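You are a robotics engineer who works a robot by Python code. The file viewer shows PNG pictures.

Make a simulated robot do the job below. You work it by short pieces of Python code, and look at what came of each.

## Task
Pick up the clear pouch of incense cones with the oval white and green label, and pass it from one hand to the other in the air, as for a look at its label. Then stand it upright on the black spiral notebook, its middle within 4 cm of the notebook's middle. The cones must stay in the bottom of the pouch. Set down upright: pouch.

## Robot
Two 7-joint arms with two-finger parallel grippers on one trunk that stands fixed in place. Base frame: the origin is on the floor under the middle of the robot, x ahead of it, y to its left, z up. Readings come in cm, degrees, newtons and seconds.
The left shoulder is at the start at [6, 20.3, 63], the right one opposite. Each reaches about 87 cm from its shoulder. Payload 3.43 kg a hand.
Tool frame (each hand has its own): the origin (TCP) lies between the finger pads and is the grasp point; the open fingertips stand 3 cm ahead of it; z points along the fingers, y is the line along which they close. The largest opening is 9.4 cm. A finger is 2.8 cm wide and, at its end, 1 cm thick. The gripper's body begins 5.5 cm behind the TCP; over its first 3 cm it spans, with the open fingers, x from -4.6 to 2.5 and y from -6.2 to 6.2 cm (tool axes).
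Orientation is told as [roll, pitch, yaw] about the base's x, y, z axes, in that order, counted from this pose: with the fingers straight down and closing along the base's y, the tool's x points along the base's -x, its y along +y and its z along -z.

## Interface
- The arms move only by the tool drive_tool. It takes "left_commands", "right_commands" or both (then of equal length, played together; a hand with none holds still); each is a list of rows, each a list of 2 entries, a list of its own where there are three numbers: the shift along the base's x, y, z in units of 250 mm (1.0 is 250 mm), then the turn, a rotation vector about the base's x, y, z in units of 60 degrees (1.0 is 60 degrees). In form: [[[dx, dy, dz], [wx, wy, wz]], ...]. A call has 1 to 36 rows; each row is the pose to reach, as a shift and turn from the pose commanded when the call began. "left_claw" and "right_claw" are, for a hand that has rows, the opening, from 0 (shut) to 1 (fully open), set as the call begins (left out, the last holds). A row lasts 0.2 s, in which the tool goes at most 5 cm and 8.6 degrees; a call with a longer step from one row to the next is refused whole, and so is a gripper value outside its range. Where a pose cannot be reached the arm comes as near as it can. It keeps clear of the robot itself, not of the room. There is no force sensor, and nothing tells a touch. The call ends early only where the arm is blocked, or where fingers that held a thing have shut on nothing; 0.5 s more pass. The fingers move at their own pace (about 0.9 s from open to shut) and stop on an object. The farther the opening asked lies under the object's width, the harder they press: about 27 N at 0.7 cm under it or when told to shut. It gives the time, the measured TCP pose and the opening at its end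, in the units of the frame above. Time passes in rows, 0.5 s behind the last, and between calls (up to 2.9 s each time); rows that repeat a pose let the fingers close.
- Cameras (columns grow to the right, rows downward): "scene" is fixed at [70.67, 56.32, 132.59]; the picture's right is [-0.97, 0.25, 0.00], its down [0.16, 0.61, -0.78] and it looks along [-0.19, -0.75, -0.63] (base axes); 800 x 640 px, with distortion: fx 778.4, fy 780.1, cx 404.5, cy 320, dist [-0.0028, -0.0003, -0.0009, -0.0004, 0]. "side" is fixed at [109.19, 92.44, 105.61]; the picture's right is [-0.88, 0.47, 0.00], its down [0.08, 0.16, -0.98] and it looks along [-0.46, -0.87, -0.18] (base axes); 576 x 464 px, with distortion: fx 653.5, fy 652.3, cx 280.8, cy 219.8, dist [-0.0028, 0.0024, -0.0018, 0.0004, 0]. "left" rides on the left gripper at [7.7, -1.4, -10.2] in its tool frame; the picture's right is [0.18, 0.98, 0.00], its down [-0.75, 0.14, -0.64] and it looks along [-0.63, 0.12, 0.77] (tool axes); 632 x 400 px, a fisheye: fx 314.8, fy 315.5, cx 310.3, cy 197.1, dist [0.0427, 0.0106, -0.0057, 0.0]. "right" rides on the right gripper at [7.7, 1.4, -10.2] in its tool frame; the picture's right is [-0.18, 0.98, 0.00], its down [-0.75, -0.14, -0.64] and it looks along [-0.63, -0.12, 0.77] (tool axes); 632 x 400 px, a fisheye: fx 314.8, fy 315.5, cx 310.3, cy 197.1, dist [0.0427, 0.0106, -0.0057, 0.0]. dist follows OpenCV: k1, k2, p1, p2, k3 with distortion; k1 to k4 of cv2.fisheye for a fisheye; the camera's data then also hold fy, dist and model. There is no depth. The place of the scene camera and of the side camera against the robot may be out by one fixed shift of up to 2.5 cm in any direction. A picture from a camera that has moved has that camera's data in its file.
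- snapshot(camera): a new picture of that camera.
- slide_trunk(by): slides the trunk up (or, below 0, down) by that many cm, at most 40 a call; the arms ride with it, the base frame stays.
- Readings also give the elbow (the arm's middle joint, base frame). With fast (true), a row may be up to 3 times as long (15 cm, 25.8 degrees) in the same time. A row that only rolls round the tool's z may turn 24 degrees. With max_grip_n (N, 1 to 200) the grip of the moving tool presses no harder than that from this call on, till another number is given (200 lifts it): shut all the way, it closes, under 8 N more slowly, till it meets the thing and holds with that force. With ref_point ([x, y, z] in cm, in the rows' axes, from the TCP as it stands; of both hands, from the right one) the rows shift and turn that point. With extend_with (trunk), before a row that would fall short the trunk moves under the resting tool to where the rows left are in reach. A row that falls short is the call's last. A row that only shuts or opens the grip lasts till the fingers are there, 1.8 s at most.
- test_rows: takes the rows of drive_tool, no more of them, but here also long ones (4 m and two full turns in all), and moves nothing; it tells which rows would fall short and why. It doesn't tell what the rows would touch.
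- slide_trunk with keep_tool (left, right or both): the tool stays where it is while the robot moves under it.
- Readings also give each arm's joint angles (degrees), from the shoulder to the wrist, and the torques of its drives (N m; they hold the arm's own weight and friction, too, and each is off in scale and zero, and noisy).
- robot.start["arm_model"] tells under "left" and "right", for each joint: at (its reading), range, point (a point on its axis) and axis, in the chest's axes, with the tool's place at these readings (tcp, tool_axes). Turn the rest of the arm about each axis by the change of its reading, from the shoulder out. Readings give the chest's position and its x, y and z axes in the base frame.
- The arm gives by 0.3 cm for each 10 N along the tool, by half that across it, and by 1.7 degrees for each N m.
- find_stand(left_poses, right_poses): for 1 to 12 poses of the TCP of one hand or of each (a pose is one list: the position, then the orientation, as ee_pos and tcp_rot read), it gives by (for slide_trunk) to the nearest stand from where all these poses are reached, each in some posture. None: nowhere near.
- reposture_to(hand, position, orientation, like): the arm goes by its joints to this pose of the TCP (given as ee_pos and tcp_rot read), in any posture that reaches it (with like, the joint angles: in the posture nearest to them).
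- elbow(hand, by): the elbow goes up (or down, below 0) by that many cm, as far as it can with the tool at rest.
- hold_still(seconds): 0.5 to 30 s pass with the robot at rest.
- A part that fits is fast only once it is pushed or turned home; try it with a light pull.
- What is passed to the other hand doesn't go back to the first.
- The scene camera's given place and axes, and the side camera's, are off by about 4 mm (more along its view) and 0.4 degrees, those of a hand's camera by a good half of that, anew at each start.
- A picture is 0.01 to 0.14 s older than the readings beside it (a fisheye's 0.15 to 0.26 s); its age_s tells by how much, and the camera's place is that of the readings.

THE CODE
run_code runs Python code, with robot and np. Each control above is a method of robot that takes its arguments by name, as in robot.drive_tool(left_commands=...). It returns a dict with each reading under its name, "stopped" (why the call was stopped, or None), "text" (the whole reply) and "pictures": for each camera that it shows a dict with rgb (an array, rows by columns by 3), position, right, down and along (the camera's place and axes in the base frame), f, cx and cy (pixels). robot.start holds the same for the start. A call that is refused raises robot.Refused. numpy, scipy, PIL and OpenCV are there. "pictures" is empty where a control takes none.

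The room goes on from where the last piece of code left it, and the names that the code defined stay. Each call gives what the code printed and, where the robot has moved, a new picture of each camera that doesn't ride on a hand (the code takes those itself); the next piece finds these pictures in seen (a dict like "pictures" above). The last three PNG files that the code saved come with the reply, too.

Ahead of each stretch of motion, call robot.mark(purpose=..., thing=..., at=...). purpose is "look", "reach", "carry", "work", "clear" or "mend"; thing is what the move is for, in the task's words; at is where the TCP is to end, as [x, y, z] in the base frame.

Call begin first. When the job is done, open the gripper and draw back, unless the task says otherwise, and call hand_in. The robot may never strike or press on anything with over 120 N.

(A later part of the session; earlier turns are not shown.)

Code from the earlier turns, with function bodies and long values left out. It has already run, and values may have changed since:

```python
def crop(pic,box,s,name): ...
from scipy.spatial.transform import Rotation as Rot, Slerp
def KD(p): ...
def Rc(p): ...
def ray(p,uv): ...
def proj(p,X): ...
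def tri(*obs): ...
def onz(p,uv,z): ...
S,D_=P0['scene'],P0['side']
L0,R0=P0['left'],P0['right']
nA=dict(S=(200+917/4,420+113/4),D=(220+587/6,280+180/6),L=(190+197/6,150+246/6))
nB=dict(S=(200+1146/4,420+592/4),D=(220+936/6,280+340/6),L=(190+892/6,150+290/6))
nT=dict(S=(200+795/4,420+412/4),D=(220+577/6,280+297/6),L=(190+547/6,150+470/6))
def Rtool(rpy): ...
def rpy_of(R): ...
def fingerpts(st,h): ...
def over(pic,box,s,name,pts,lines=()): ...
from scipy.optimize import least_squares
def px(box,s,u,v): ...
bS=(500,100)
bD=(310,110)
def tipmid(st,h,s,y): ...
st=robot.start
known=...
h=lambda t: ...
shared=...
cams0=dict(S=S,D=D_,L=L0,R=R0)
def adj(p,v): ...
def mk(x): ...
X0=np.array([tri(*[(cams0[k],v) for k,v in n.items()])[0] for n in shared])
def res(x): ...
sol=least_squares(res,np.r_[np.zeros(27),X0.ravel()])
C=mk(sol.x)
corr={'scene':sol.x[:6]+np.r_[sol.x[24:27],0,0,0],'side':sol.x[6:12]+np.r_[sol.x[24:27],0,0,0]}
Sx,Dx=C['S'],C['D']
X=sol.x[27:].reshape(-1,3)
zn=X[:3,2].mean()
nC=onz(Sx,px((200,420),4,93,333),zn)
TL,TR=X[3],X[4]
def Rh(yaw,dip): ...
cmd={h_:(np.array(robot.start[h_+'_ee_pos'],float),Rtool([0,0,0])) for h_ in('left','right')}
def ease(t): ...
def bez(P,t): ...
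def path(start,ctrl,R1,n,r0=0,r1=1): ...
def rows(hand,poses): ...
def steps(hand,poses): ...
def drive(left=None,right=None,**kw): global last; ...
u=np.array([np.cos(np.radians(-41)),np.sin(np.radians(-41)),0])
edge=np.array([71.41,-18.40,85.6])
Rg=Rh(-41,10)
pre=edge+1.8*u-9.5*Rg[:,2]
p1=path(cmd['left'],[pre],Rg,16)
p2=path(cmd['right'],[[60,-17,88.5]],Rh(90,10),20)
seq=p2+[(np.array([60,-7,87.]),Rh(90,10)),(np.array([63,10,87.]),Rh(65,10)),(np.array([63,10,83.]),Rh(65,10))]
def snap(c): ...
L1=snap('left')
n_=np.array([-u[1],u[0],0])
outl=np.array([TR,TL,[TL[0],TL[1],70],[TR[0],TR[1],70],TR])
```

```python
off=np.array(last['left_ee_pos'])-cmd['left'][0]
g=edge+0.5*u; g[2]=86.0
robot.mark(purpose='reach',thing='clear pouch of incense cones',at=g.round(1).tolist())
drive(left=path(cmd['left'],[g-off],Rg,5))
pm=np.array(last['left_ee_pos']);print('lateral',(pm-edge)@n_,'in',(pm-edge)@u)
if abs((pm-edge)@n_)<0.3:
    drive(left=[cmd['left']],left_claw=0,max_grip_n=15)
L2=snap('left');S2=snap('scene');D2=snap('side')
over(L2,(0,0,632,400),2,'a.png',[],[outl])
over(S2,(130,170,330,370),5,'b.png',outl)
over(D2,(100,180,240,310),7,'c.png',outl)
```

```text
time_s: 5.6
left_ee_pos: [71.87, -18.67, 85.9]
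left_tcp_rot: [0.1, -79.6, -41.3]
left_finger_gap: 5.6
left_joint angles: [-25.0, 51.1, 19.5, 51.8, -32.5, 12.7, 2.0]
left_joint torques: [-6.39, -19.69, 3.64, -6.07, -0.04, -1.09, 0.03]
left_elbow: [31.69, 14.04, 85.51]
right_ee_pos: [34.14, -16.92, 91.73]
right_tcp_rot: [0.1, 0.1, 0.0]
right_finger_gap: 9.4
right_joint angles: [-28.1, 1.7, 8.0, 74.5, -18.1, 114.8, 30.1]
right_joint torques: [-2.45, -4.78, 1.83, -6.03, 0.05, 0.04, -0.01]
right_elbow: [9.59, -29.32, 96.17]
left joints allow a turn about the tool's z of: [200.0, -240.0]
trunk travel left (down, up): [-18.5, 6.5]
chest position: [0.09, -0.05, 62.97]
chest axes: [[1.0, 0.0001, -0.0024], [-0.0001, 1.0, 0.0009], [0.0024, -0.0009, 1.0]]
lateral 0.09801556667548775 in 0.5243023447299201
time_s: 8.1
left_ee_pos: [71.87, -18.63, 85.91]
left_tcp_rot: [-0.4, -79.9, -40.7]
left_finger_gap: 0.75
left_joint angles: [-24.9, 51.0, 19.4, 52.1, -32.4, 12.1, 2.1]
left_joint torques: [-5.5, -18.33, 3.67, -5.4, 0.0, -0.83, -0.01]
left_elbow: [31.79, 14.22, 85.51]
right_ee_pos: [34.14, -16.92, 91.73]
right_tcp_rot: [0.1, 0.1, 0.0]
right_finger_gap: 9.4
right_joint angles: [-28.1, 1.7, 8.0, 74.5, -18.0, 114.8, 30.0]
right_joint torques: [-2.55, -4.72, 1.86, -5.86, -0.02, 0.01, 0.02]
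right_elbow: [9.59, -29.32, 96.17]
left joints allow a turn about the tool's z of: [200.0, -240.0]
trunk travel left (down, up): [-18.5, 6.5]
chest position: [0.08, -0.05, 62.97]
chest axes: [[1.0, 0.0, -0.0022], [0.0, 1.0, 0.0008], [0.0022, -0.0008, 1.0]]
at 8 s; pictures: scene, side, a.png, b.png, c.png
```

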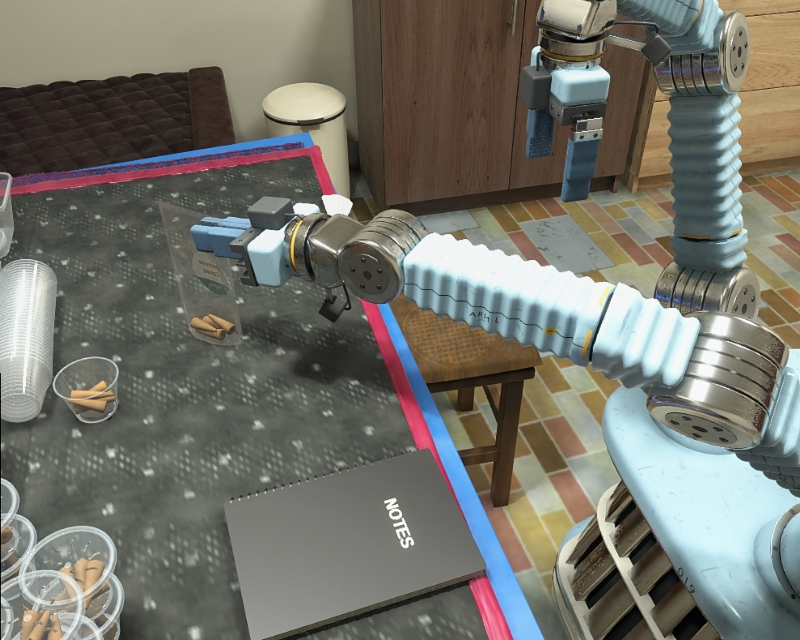

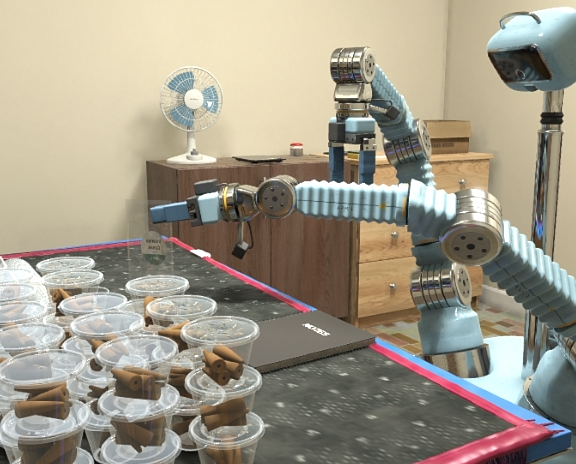

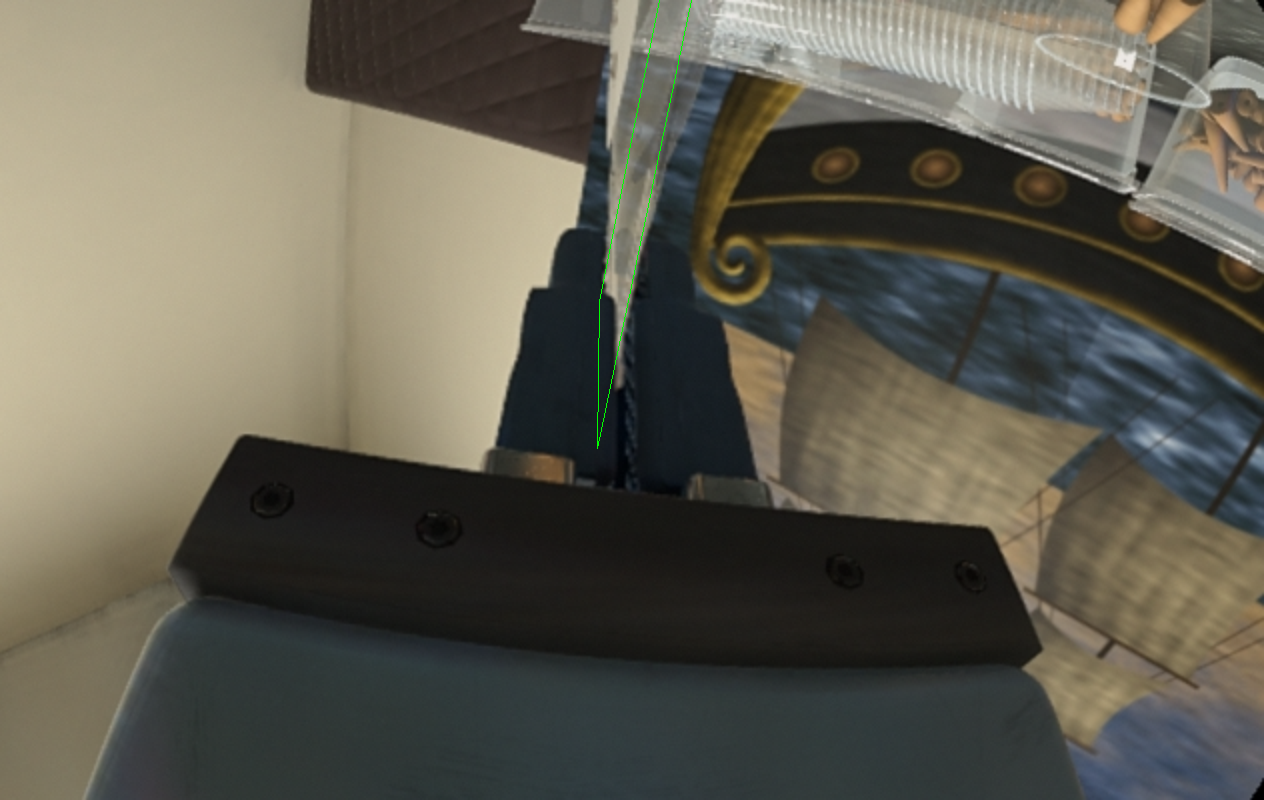

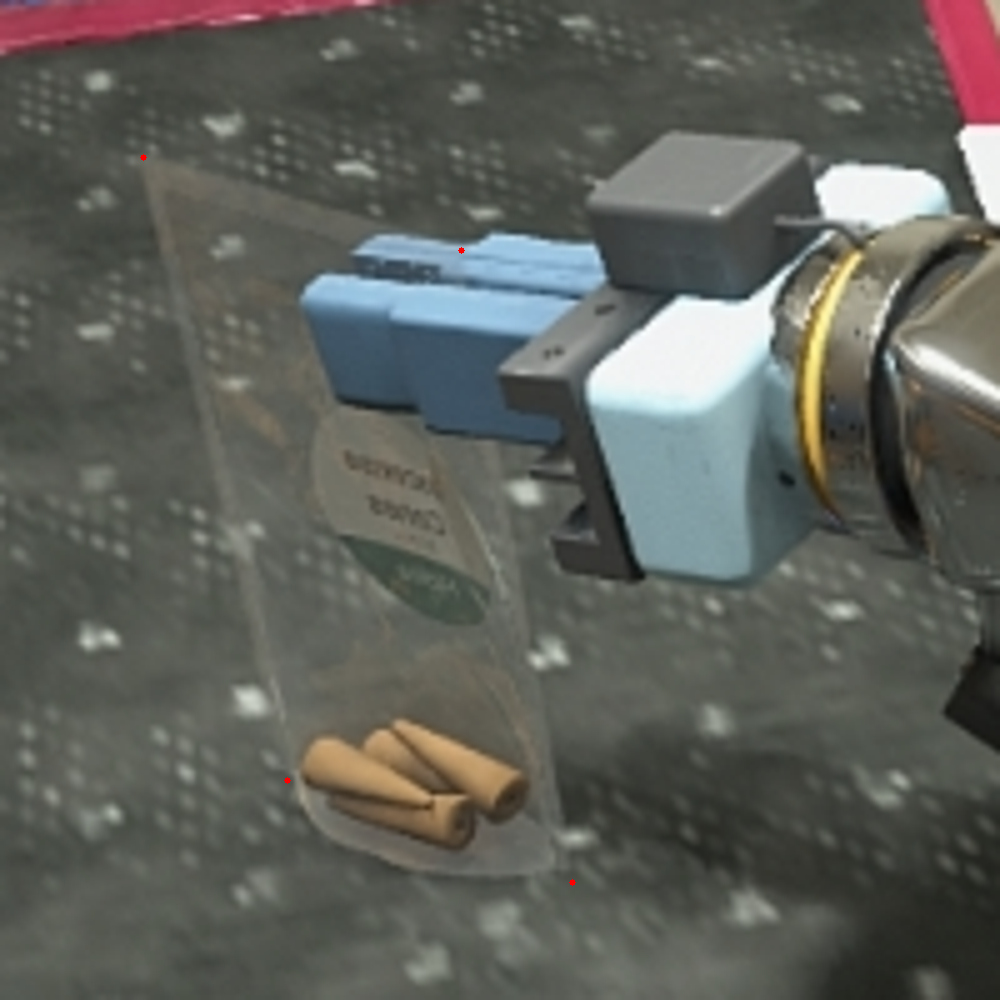

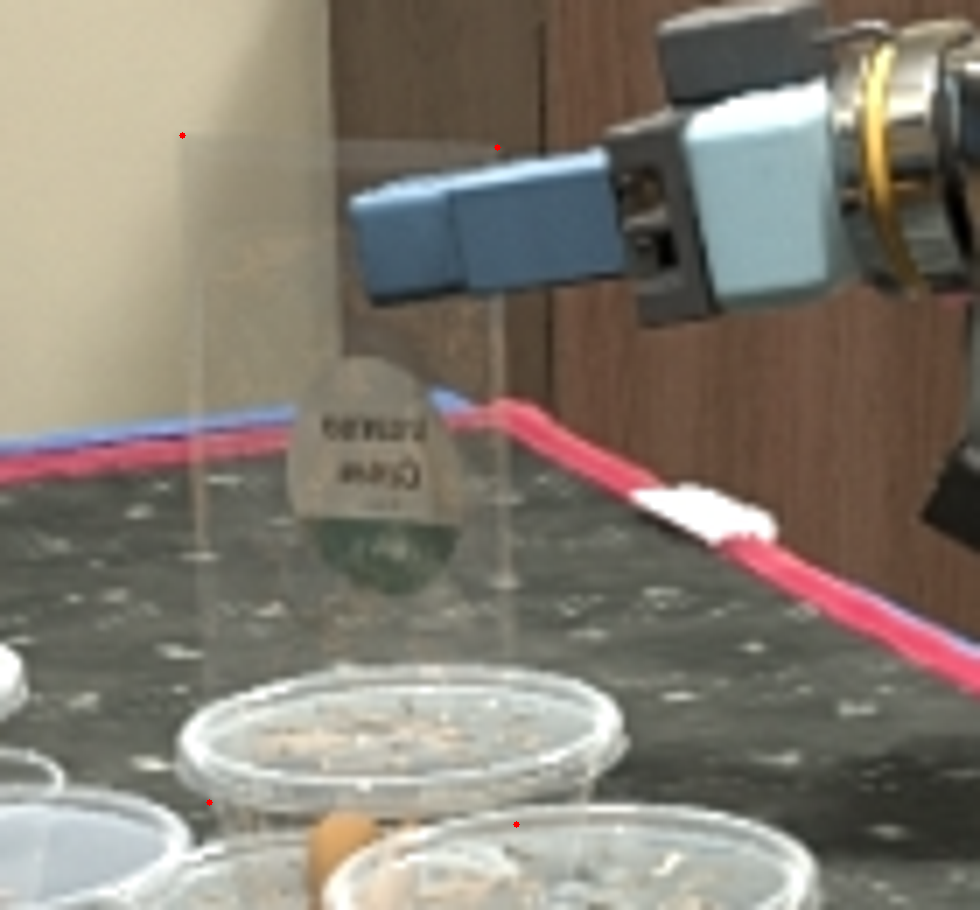

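```python
pG=np.array(last['left_ee_pos']);RG=Rtool(last['left_tcp_rot'])
outl_tool=(outl-pG)@RG;print(outl_tool)
c0=cmd['left'][0]
HL=np.array([60,0.8,92.]);RL=Rh(-90,10);RR=Rh(90,10)
N=18
pl=path(cmd['left'],[c0+[0,0,6],c0+[-4,5,6.5],HL],RL,N,r0=0.15)
preR=np.array([60,-14.5,93.])
pr=path(cmd['right'],[[54,-24,93],preR],RR,N)
print(steps('left',pl),steps('right',pr))
grid=np.array([outl_tool[0]+a*(outl_tool[1]-outl_tool[0])+b*(outl_tool[3]-outl_tool[0]) for a in np.linspace(0,1,5) for b in np.linspace(0,1,8)])
gp=np.array([[x,y,z] for x in(-4.6,0,2.5) for y in(-6.2,0,6.2) for z in(3,0,-5.5,-10,-15,-20,-25)])
for (a,Ra),(b,Rb) in zip(pl,pr):
    A=a+grid@Ra.T;B=b+gp@Rb.T;A2=a+gp@Ra.T
    print(a,b,round(np.linalg.norm(A[:,None]-B,axis=2).min(),1),round(np.linalg.norm(A2[:,None]-B,axis=2).min(),1))
print(robot.test_rows(left_commands=rows('left',pl+[pl[-1]]*3),right_commands=rows('right',pr+[(np.array([60,y,92.]),RR) for y in(-10,-8,-6.6)]))['text'])
```

```text
[[-1.78 -0.13 -0.82]
 [-3.31 -0.1   7.66]
 [14.24 -0.08 10.79]
 [15.75 -0.11  2.3 ]
 [-1.78 -0.13 -0.82]]
(np.float64(2.3512094290435157), np.float64(3.9989242169022132)) (np.float64(2.243538697548138), np.float64(7.9251400762184225))
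[ 71.86 -18.6   86.05] [ 34.96 -17.16  91.82] 31.8 10.3
[ 71.83 -18.57  86.61] [ 36.23 -17.59  91.9 ] 30.1 9.4
[ 71.75 -18.47  87.29] [ 37.88 -18.1   92.  ] 28.0 8.5
[ 71.59 -18.26  88.04] [ 39.8  -18.64  92.11] 25.5 8.3
[ 71.33 -17.9   88.8 ] [ 41.91 -19.14  92.23] 22.8 8.6
[ 70.94 -17.36  89.52] [ 44.11 -19.55  92.36] 19.9 8.7
[ 70.41 -16.59  90.17] [ 46.33 -19.82  92.48] 17.0 9.1
[ 69.72 -15.58  90.72] [ 48.49 -19.93  92.59] 14.2 8.4
[ 68.88 -14.31  91.17] [ 50.54 -19.84  92.69] 11.7 5.6
[ 67.91 -12.79  91.5 ] [ 52.43 -19.57  92.78] 9.3 3.4
[ 66.82 -11.04  91.74] [ 54.12 -19.11  92.85] 6.8 2.6
[65.66 -9.13 91.9 ] [ 55.6  -18.49  92.91] 4.2 2.8
[64.46 -7.1  91.98] [ 56.85 -17.77  92.95] 1.8 1.3
[63.28 -5.07 92.02] [ 57.89 -16.98  92.97] 1.7 3.2
[62.18 -3.14 92.03] [ 58.7  -16.19  92.99] 3.7 4.5
[61.23 -1.43 92.02] [ 59.32 -15.47  93.  ] 3.8 5.5
[60.48 -0.08 92.01] [ 59.75 -14.88  93.  ] 4.0 6.8
[60.   0.8 92. ] [ 60.  -14.5  93. ] 4.4 7.9
every row is in reach
at 8 s; pictures: scene, side
```

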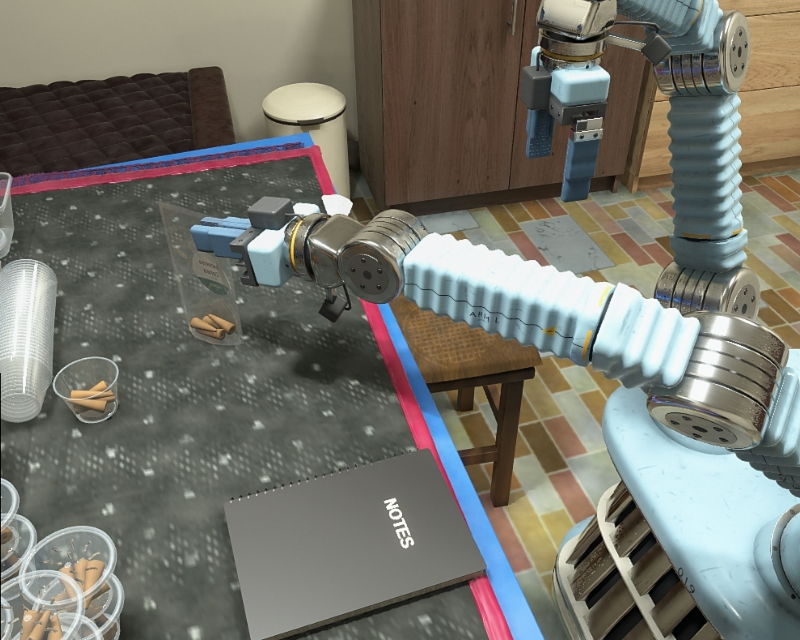

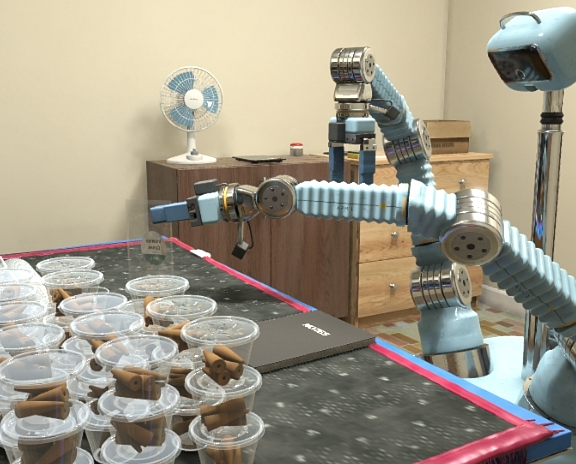

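```python
HL=np.array([60,2.,92.]);preR=np.array([60,-13.,93.])
pl=path(cmd['left'],[c0+[0,0,6],c0+[-4,6,6.5],HL],RL,16,r0=0.12)
pr=path(cmd['right'],[[55,-25,93],preR],RR,18)
pl=pl+[pl[-1]]*7; pr=[cmd['right']]*5+pr
print(steps('left',pl),steps('right',pr))
gp=np.array([[x,y,z] for x in(-4.6,0,2.5) for y in(-6.2,0,6.2) for z in(-5.5,-8,-11)]+[[x,y,z] for x in(-4,0,4) for y in(-4,0,4) for z in(-15,-20,-24)]+[[x,y,z] for x in(-1.4,1.4) for y in(-3.5,3.5) for z in(3,0,-3)]+[[9,0,-11]])
for (a,Ra),(b,Rb) in zip(pl,pr):
    A=a+grid@Ra.T;B=b+gp@Rb.T;A2=a+gp@Ra.T
    print(a,b,round(np.linalg.norm(A[:,None]-B,axis=2).min(),1),round(np.linalg.norm(A2[:,None]-B,axis=2).min(),1))
print(robot.test_rows(left_commands=rows('left',pl+[pl[-1]]*3),right_commands=rows('right',pr+[(np.array([60,y,92.]),RR) for y in(-10,-8,-5.4)]))['text'])
```

```text
(np.float64(2.7450113913348693), np.float64(4.334609836317556)) (np.float64(2.314218377783501), np.float64(7.9251400762184225))
[ 71.86 -18.6   86.11] [ 34.15 -16.87  91.77] 34.0 14.1
[ 71.82 -18.54  86.77] [ 34.15 -16.87  91.77] 33.8 14.0
[ 71.7  -18.36  87.56] [ 34.15 -16.87  91.77] 33.4 14.5
[ 71.48 -18.01  88.42] [ 34.15 -16.87  91.77] 33.0 15.3
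[ 71.1  -17.43  89.26] [ 34.15 -16.87  91.77] 32.5 16.5
[ 70.55 -16.54  90.02] [ 35.   -17.2   91.82] 31.3 17.8
[ 69.81 -15.33  90.66] [ 36.34 -17.68  91.9 ] 29.5 19.1
[ 68.88 -13.78  91.17] [ 38.05 -18.26  92.  ] 27.5 18.3
[ 67.78 -11.91  91.54] [ 40.06 -18.86  92.11] 25.5 17.8
[66.54 -9.77 91.79] [ 42.24 -19.4   92.23] 23.6 17.2
[65.21 -7.45 91.94] [ 44.51 -19.83  92.36] 20.4 17.1
[63.86 -5.06 92.01] [ 46.78 -20.09  92.48] 17.0 15.6
[62.58 -2.74 92.03] [ 48.98 -20.15  92.59] 14.6 14.0
[61.45 -0.68 92.03] [ 51.04 -19.97  92.69] 13.1 13.5
[60.56  0.96 92.01] [ 52.91 -19.56  92.78] 11.7 13.5
[60.  2. 92.] [ 54.57 -18.93  92.85] 10.6 13.5
[60.  2. 92.] [ 56.   -18.11  92.91] 9.5 12.7
[60.  2. 92.] [ 57.19 -17.17  92.95] 8.4 11.8
[60.  2. 92.] [ 58.14 -16.15  92.97] 7.4 11.0
[60.  2. 92.] [ 58.88 -15.14  92.99] 6.5 10.2
[60.  2. 92.] [ 59.42 -14.23  93.  ] 5.8 9.5
[60.  2. 92.] [ 59.79 -13.49  93.  ] 5.3 9.0
[60.  2. 92.] [ 60. -13.  93.] 5.0 8.7
every row is in reach
at 8 s; pictures: scene, side
```

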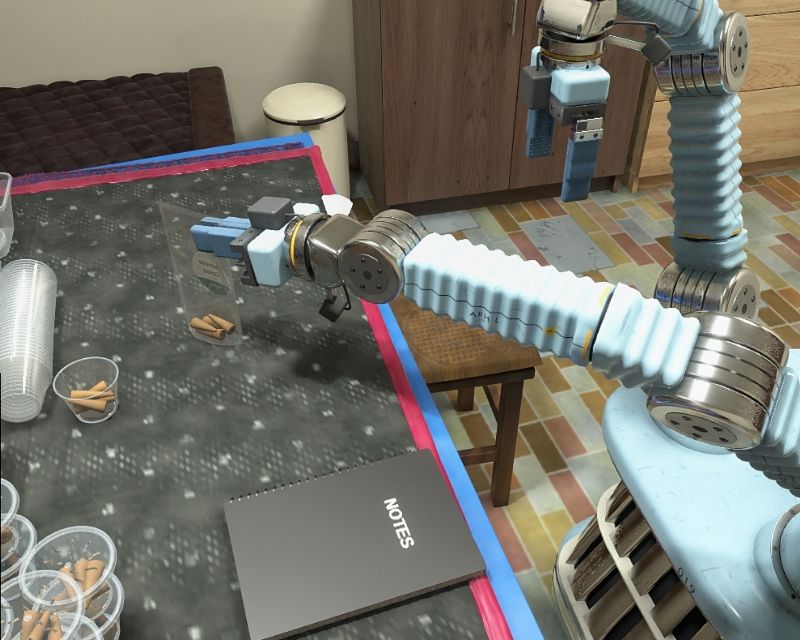

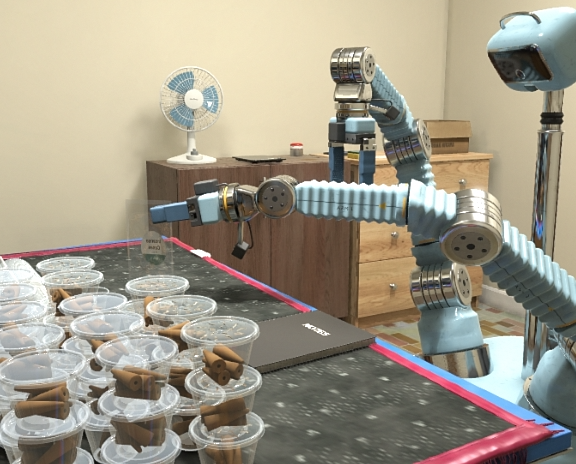

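```python
HL=np.array([59.5,2.,93.]);preR=np.array([59.5,-13.,93.3])
pl=path(cmd['left'],[c0+[0,0,6.5],c0+[-4,6,7.3],HL],RL,16,r0=0.12)
pr=path(cmd['right'],[[55,-25,93],preR],RR,18)
pl=pl+[pl[-1]]*7; pr=[cmd['right']]*5+pr
t=robot.test_rows(left_commands=rows('left',pl),right_commands=rows('right',pr))['text'];print(t)
if 'every row' in t:
    robot.mark(purpose='carry',thing='clear pouch of incense cones, to the other hand',at=HL.tolist())
    drive(left=pl,right=pr,right_claw=0.5)
    L3,R3,S3,D3=[snap(c) for c in('left','right','scene','side')]
    o3=np.array(last['left_ee_pos'])+outl_tool@Rtool(last['left_tcp_rot']).T;print(o3)
    over(R3,(0,0,632,400),2,'a.png',np.vstack([fingerpts(last,'left'),fingerpts(last,'right')]),[o3])
    def bx(p,X,m):
        q=proj(p,X);return tuple(int(v) for v in np.r_[q.min(0)-m,q.max(0)+m])
    b1=bx(S3,o3,50);b2=bx(D3,o3,35);print(b1,b2)
    over(S3,b1,4,'b.png',o3);over(D3,b2,6,'c.png',o3)
```

```text
every row is in reach
time_s: 13.7
left_ee_pos: [59.66, 2.22, 93.17]
left_tcp_rot: [-1.9, -80.1, -88.1]
left_finger_gap: 0.72
left_joint angles: [16.5, 50.8, 77.9, 48.6, -3.2, 71.8, -56.6]
left_joint torques: [-6.13, -17.73, 6.18, -2.06, 0.92, -0.55, 0.0]
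left_elbow: [32.92, 31.48, 81.34]
right_ee_pos: [59.65, -12.89, 93.5]
right_tcp_rot: [0.9, -80.0, 89.3]
right_finger_gap: 4.69
right_joint angles: [5.3, 37.2, 12.9, 38.9, 52.2, 94.8, -76.0]
right_joint torques: [-6.63, -16.71, 2.51, -6.33, 1.64, -0.14, 0.05]
right_elbow: [29.52, -30.33, 86.11]
left joints allow a turn about the tool's z of: [130.0, -240.0]
right joints allow a turn about the tool's z of: [250.0, -100.0]
trunk travel left (down, up): [-18.5, 6.5]
chest position: [0.17, -0.06, 62.9]
chest axes: [[1.0, 0.0, -0.0034], [0.0, 1.0, 0.0001], [0.0034, -0.0001, 1.0]]
[[59.54  2.72 95.07]
 [59.58 -5.9  95.12]
 [59.5  -5.96 77.29]
 [59.46  2.66 77.26]
 [59.54  2.72 95.07]]
(300, 154, 427, 457) (226, 127, 321, 312)
at 14 s; pictures: scene, side, a.png, b.png, c.png
```

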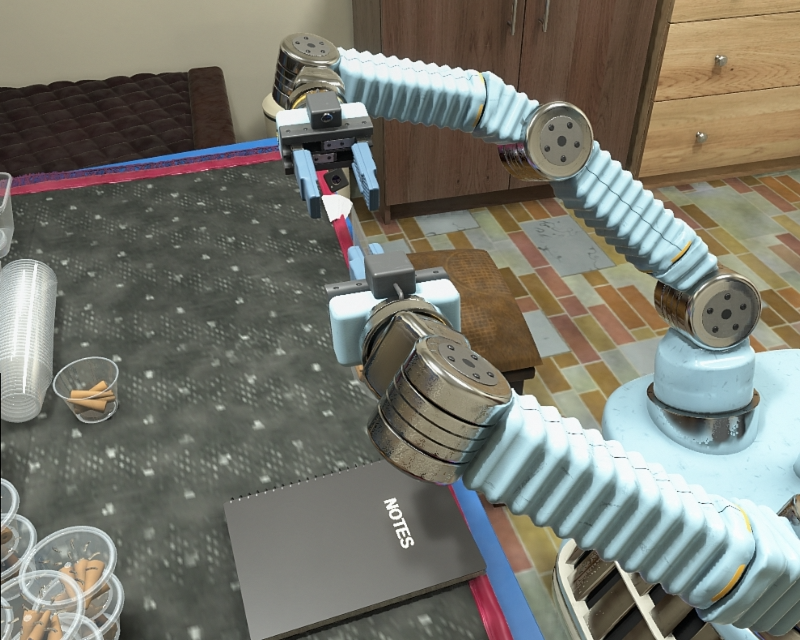

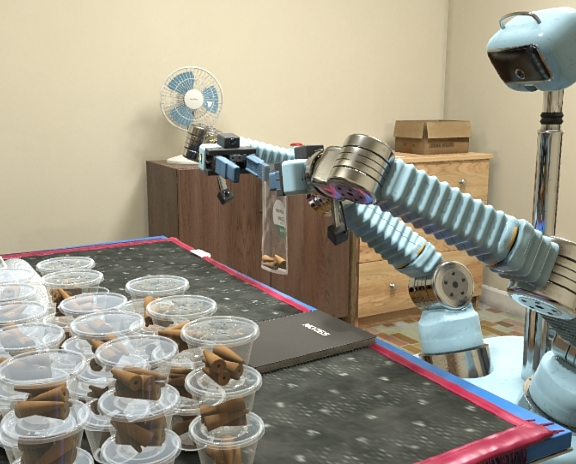

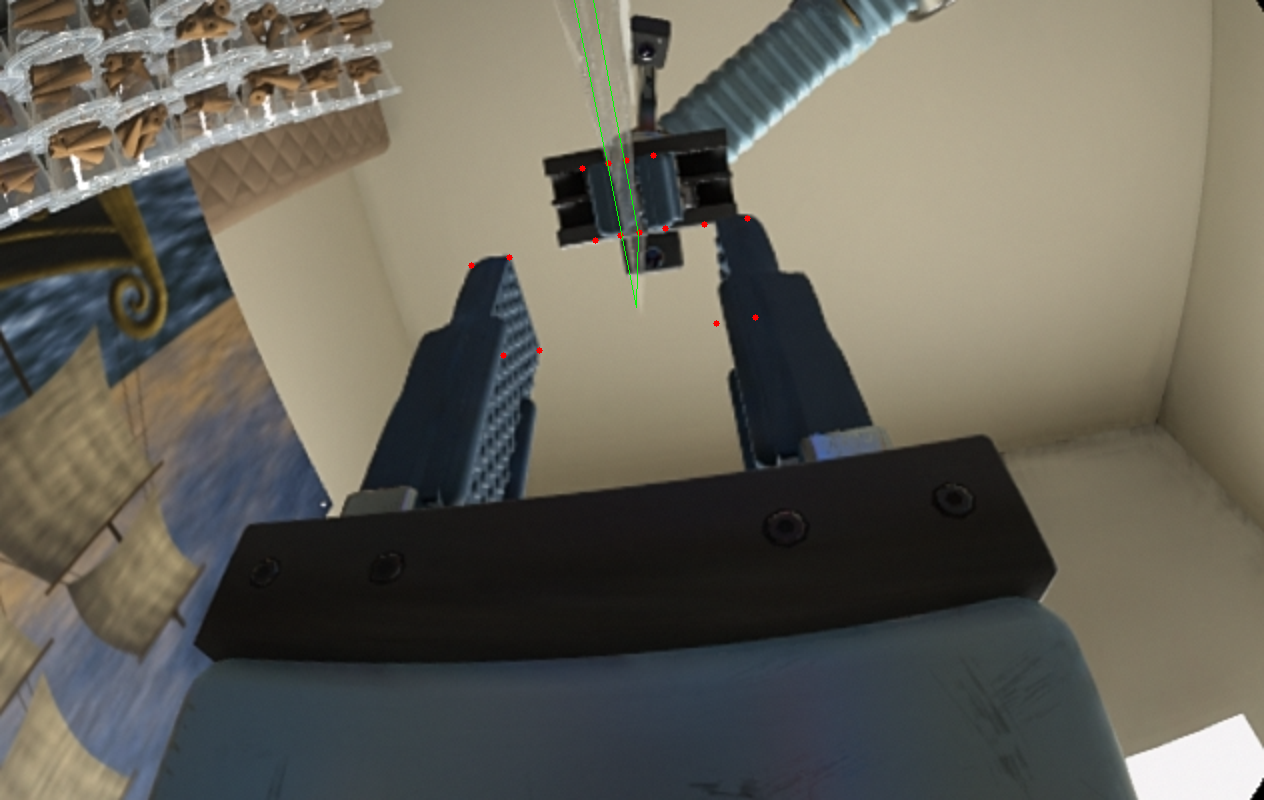

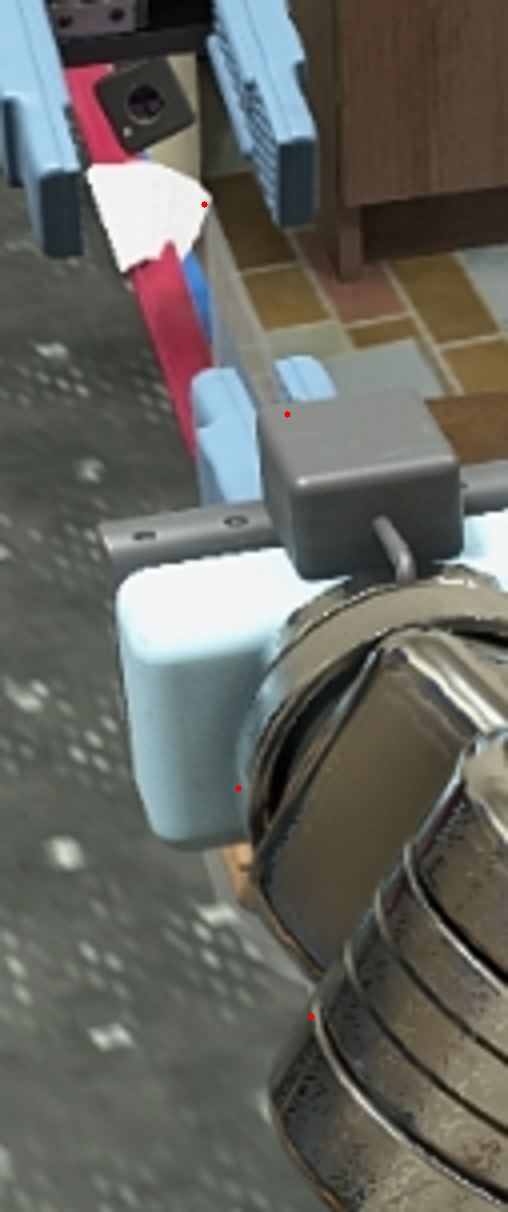

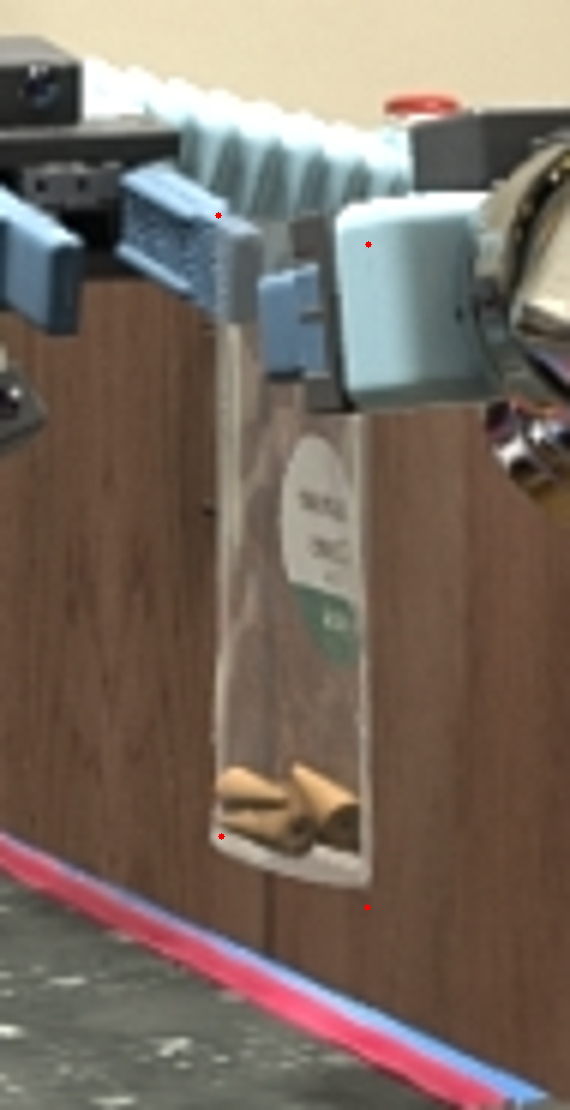

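```python
offR=np.array(last['right_ee_pos'])-cmd['right'][0]
gR=np.array([59.6,-5.4,93.15])
robot.mark(purpose='reach',thing='clear pouch of incense cones, held by the left hand',at=gR.tolist())
drive(right=path(cmd['right'],[gR-offR],RR,5))
e=np.array(last['right_ee_pos'])-gR;print('err',e)
if np.abs(e).max()<0.35 and not last['stopped']:
    drive(right=[cmd['right']],right_claw=0,max_grip_n=15)
L4,R4,S4,D4=[snap(c) for c in('left','right','scene','side')]
over(R4,(0,0,632,400),2,'a.png',[],[o3])
over(S4,(290,150,450,330),5,'b.png',o3);over(D4,b2,6,'c.png',o3)
```

```text
time_s: 15.7
left_ee_pos: [59.64, 2.23, 93.18]
left_tcp_rot: [-1.7, -80.1, -88.2]
left_finger_gap: 0.72
left_joint angles: [16.5, 50.8, 77.9, 48.6, -3.2, 71.8, -56.6]
left_joint torques: [-6.23, -17.6, 6.28, -2.02, 0.91, -0.52, 0.02]
left_elbow: [32.92, 31.48, 81.34]
right_ee_pos: [59.5, -5.52, 93.14]
right_tcp_rot: [0.9, -80.0, 89.3]
right_finger_gap: 4.69
right_joint angles: [-0.7, 35.5, 13.7, 47.5, 50.7, 84.7, -77.9]
right_joint torques: [-6.18, -16.71, 2.76, -6.31, 1.75, -0.17, -0.02]
right_elbow: [29.05, -27.8, 87.84]
right joints allow a turn about the tool's z of: [250.0, -100.0]
trunk travel left (down, up): [-18.5, 6.5]
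chest position: [0.16, -0.05, 62.9]
chest axes: [[1.0, 0.0, -0.0032], [0.0, 1.0, 0.0], [0.0032, 0.0, 1.0]]
err [-0.1  -0.12 -0.01]
time_s: 17.7
left_ee_pos: [59.47, 2.07, 93.15]
left_tcp_rot: [-2.0, -80.1, -88.0]
left_finger_gap: 0.71
left_joint angles: [16.5, 50.8, 77.9, 48.6, -3.1, 71.9, -56.6]
left_joint torques: [-6.02, -18.11, 5.97, -2.7, 0.83, -0.93, 0.02]
left_elbow: [32.92, 31.48, 81.34]
right_ee_pos: [59.47, -5.51, 93.19]
right_tcp_rot: [0.9, -80.0, 89.1]
right_finger_gap: 0.72
right_joint angles: [-0.7, 35.3, 13.7, 47.7, 50.7, 84.6, -77.8]
right_joint torques: [-6.94, -16.53, 3.03, -5.83, 1.58, 0.11, -0.02]
right_elbow: [29.01, -28.17, 87.91]
right joints allow a turn about the tool's z of: [250.0, -100.0]
trunk travel left (down, up): [-18.5, 6.5]
chest position: [0.16, -0.05, 62.9]
chest axes: [[1.0, 0.0, -0.0032], [0.0, 1.0, 0.0], [0.0032, 0.0, 1.0]]
at 18 s; pictures: scene, side, a.png, b.png, c.png
```

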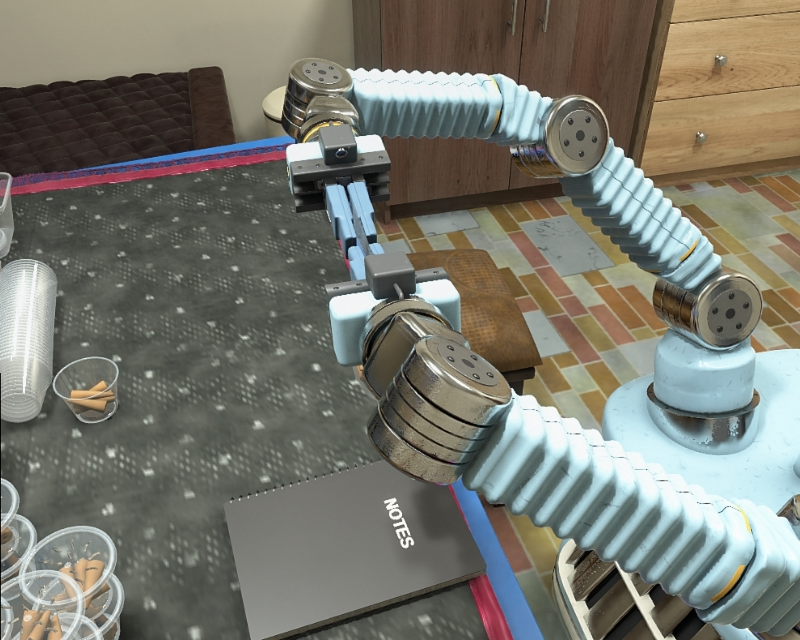

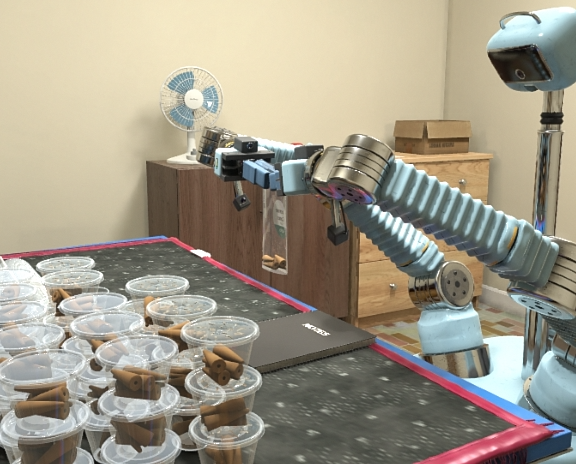

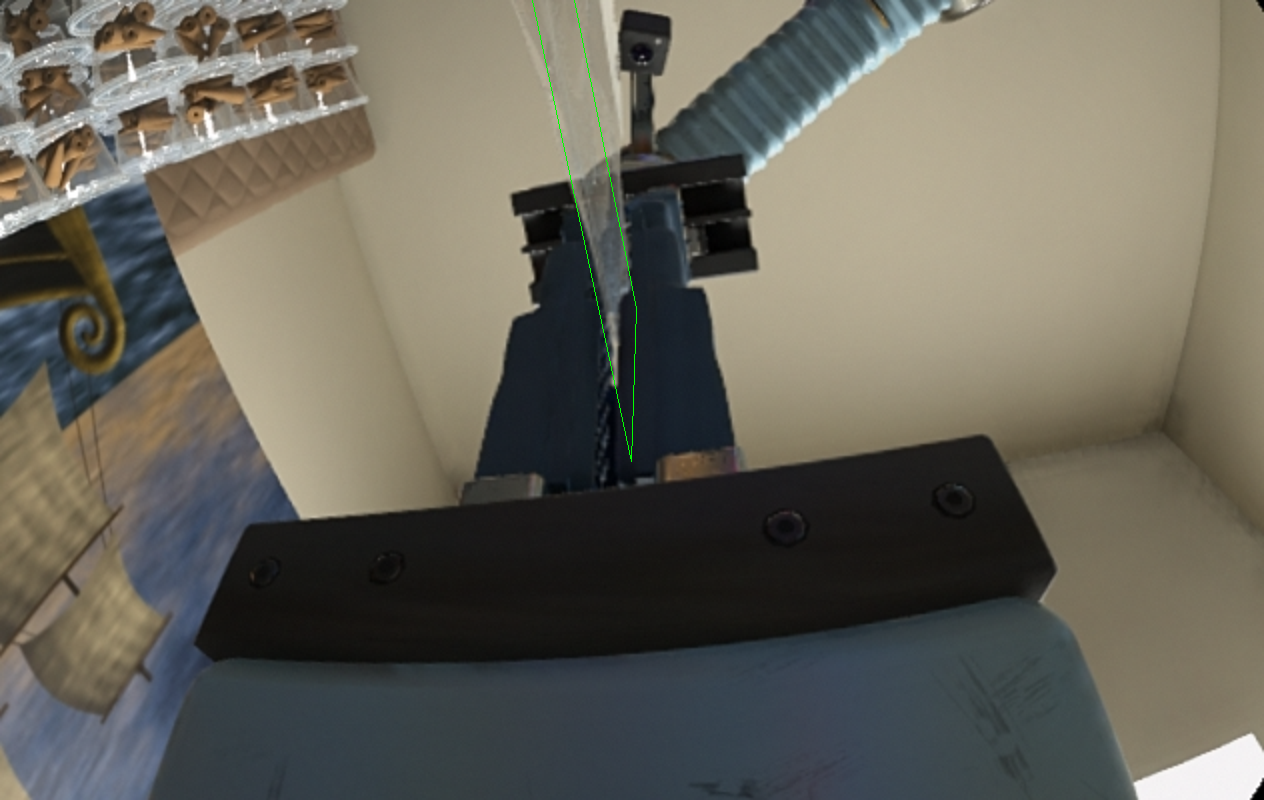

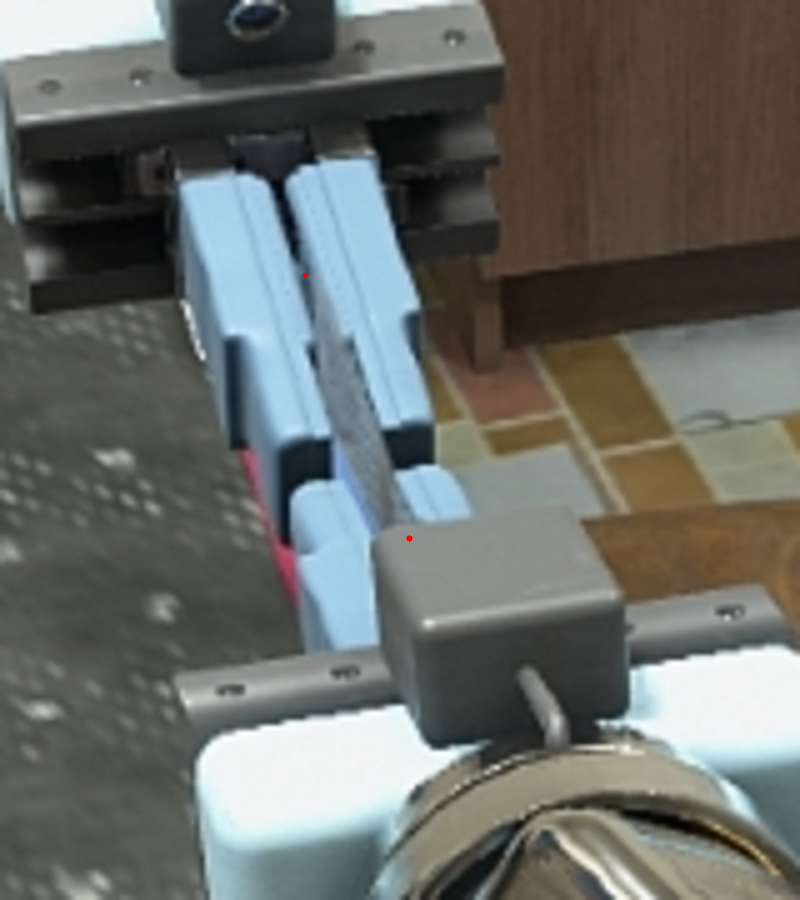

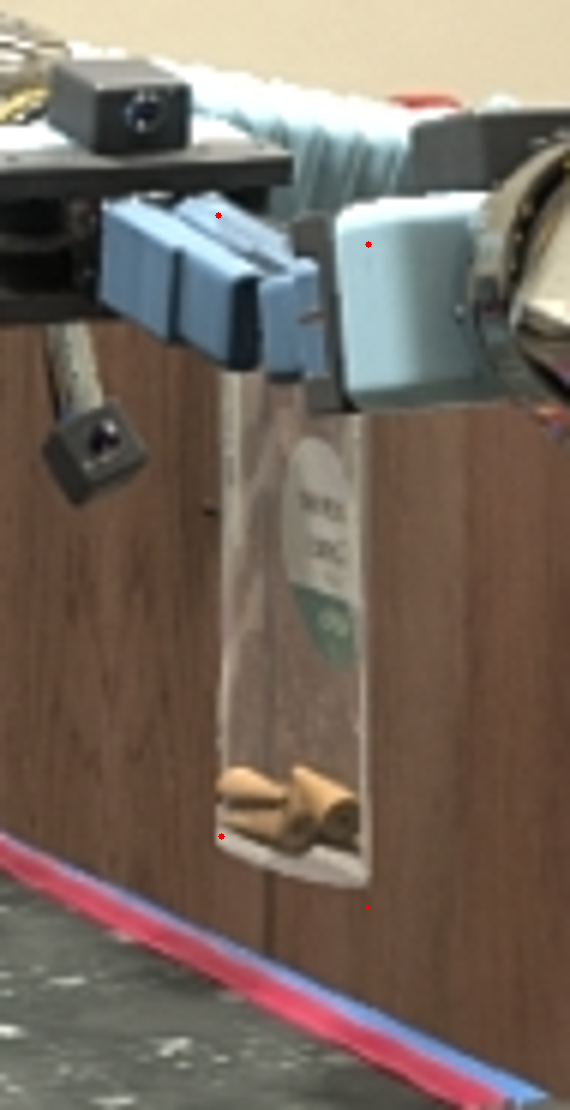

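```python
pR=np.array(last['right_ee_pos']);RRm=Rtool(last['right_tcp_rot'])
o4=np.array(last['left_ee_pos'])+outl_tool@Rtool(last['left_tcp_rot']).T
outl_R=(o4-pR)@RRm;print(outl_R)
NB=np.array([64.4,12.3,71.6]);RP=Rh(62,10)
basec=(outl_R[2]+outl_R[3])/2
place=NB-RP@basec;print('place',place)
l0=cmd['left'][0];r0_=cmd['right'][0]
endL=np.array([44,24,95.])
pl=[cmd['left']]*2+path(cmd['left'],[l0+[0,12,1.5],endL],Rh(-65,25),12,r0=0.25)
hov=place+[0,0,1.5]
pr=[cmd['right']]*8+path(cmd['right'],[[hov[0],hov[1],r0_[2]],hov],RP,11)
pl=pl+[pl[-1]]*(len(pr)-len(pl))
print(steps('left',pl),steps('right',pr))
gridR=np.array([outl_R[0]+a*(outl_R[1]-outl_R[0])+b*(outl_R[3]-outl_R[0]) for a in np.linspace(0,1,5) for b in np.linspace(0,1,8)])
for (a,Ra),(b,Rb) in zip(pl,pr):
    A=b+gridR@Rb.T;B=b+gp@Rb.T;A2=a+gp@Ra.T
    print(a,b,round(np.linalg.norm(A[:,None]-A2,axis=2).min(),1),round(np.linalg.norm(A2[:,None]-B,axis=2).min(),1))
t=robot.test_rows(left_commands=rows('left',pl),right_commands=rows('right',pr))['text'];print(t)
if 'every row' in t:
    robot.mark(purpose='carry',thing='clear pouch of incense cones, to the black spiral notebook',at=place.round(1).tolist())
    drive(left=pl,right=pr,left_claw=0.7)
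    L5,R5,S5,D5=[snap(c) for c in('left','right','scene','side')]
    o5=np.array(last['right_ee_pos'])+outl_R@Rtool(last['right_tcp_rot']).T;print(o5)
    b1=bx(S5,o5,60);b2=bx(D5,o5,40);print(b1,b2)
    over(R5,(0,0,632,400),2,'a.png',[],[o5])
    over(S5,b1,3,'b.png',np.vstack([o5,NB]));over(D5,b2,6,'c.png',np.vstack([o5,NB]))
```

```text
[[-3.23  0.13  7.64]
 [-1.78  0.09 -0.86]
 [15.78  0.12  2.17]
 [14.32  0.16 10.67]
 [-3.23  0.13  7.64]]
place [62.79  8.96 87.54]
(np.float64(3.2305911682533535), np.float64(4.030746446673529)) (np.float64(2.4519699482299777), np.float64(3.1765589782118724))
[59.5  2.  93. ] [59.45 -5.51 92.95] 3.4 1.1
[59.5  2.  93. ] [59.45 -5.51 92.95] 3.4 1.1
[59.48  2.85 93.11] [59.45 -5.51 92.95] 3.4 2.0
[59.35  4.31 93.28] [59.45 -5.51 92.95] 3.6 3.4
[59.    6.25 93.51] [59.45 -5.51 92.95] 3.2 5.4
[58.3   8.51 93.76] [59.45 -5.51 92.95] 3.8 7.6
[57.19 10.97 94.01] [59.45 -5.51 92.95] 5.7 10.0
[55.62 13.5  94.25] [59.45 -5.51 92.95] 8.2 12.6
[53.66 15.98 94.46] [59.71 -4.37 92.94] 9.9 14.3
[51.42 18.29 94.65] [60.15 -2.48 92.9 ] 11.5 15.1
[49.07 20.34 94.79] [60.68 -0.18 92.79] 13.1 15.5
[46.87 22.04 94.89] [61.23  2.2  92.56] 14.9 16.0
[45.08 23.29 94.96] [61.73  4.38 92.2 ] 16.6 16.5
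[44. 24. 95.] [62.15  6.19 91.71] 17.8 16.7
[44. 24. 95.] [62.45  7.51 91.12] 18.0 16.1
[44. 24. 95.] [62.65  8.35 90.48] 18.4 16.0
[44. 24. 95.] [62.74  8.78 89.86] 18.7 16.0
[44. 24. 95.] [62.78  8.94 89.34] 19.0 16.2
[44. 24. 95.] [62.79  8.96 89.04] 19.2 16.1
every row is in reach
time_s: 23.2
left_ee_pos: [43.95, 23.98, 95.21]
left_tcp_rot: [0.1, -65.0, -65.3]
left_finger_gap: 6.64
left_joint angles: [91.5, 27.1, 119.4, 81.7, 2.6, 71.8, -48.0]
left_joint torques: [-2.1, -10.35, 6.05, -4.04, 0.72, -0.67, 0.04]
left_elbow: [8.69, 44.33, 87.49]
right_ee_pos: [62.75, 8.97, 89.21]
right_tcp_rot: [0.9, -79.8, 61.1]
right_finger_gap: 0.68
right_joint angles: [-17.5, 29.3, 10.1, 74.6, 54.1, 32.1, -80.7]
right_joint torques: [-5.87, -14.4, 2.9, -8.22, 0.91, -0.11, 0.03]
right_elbow: [24.83, -23.69, 91.85]
left joints allow a turn about the tool's z of: [160.0, -240.0]
right joints allow a turn about the tool's z of: [260.0, -160.0]
trunk travel left (down, up): [-18.5, 6.5]
chest position: [0.14, 0.03, 62.95]
chest axes: [[1.0, 0.0, -0.0022], [0.0, 1.0, -0.0011], [0.0022, 0.0011, 1.0]]
[[66.44 16.17 91.04]
 [62.43  8.54 91.12]
 [62.29  8.47 73.29]
 [66.31 16.1  73.23]
 [66.44 16.17 91.04]]
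(259, 283, 422, 623) (248, 158, 329, 374)
at 23 s; pictures: scene, side, a.png, b.png, c.png
```

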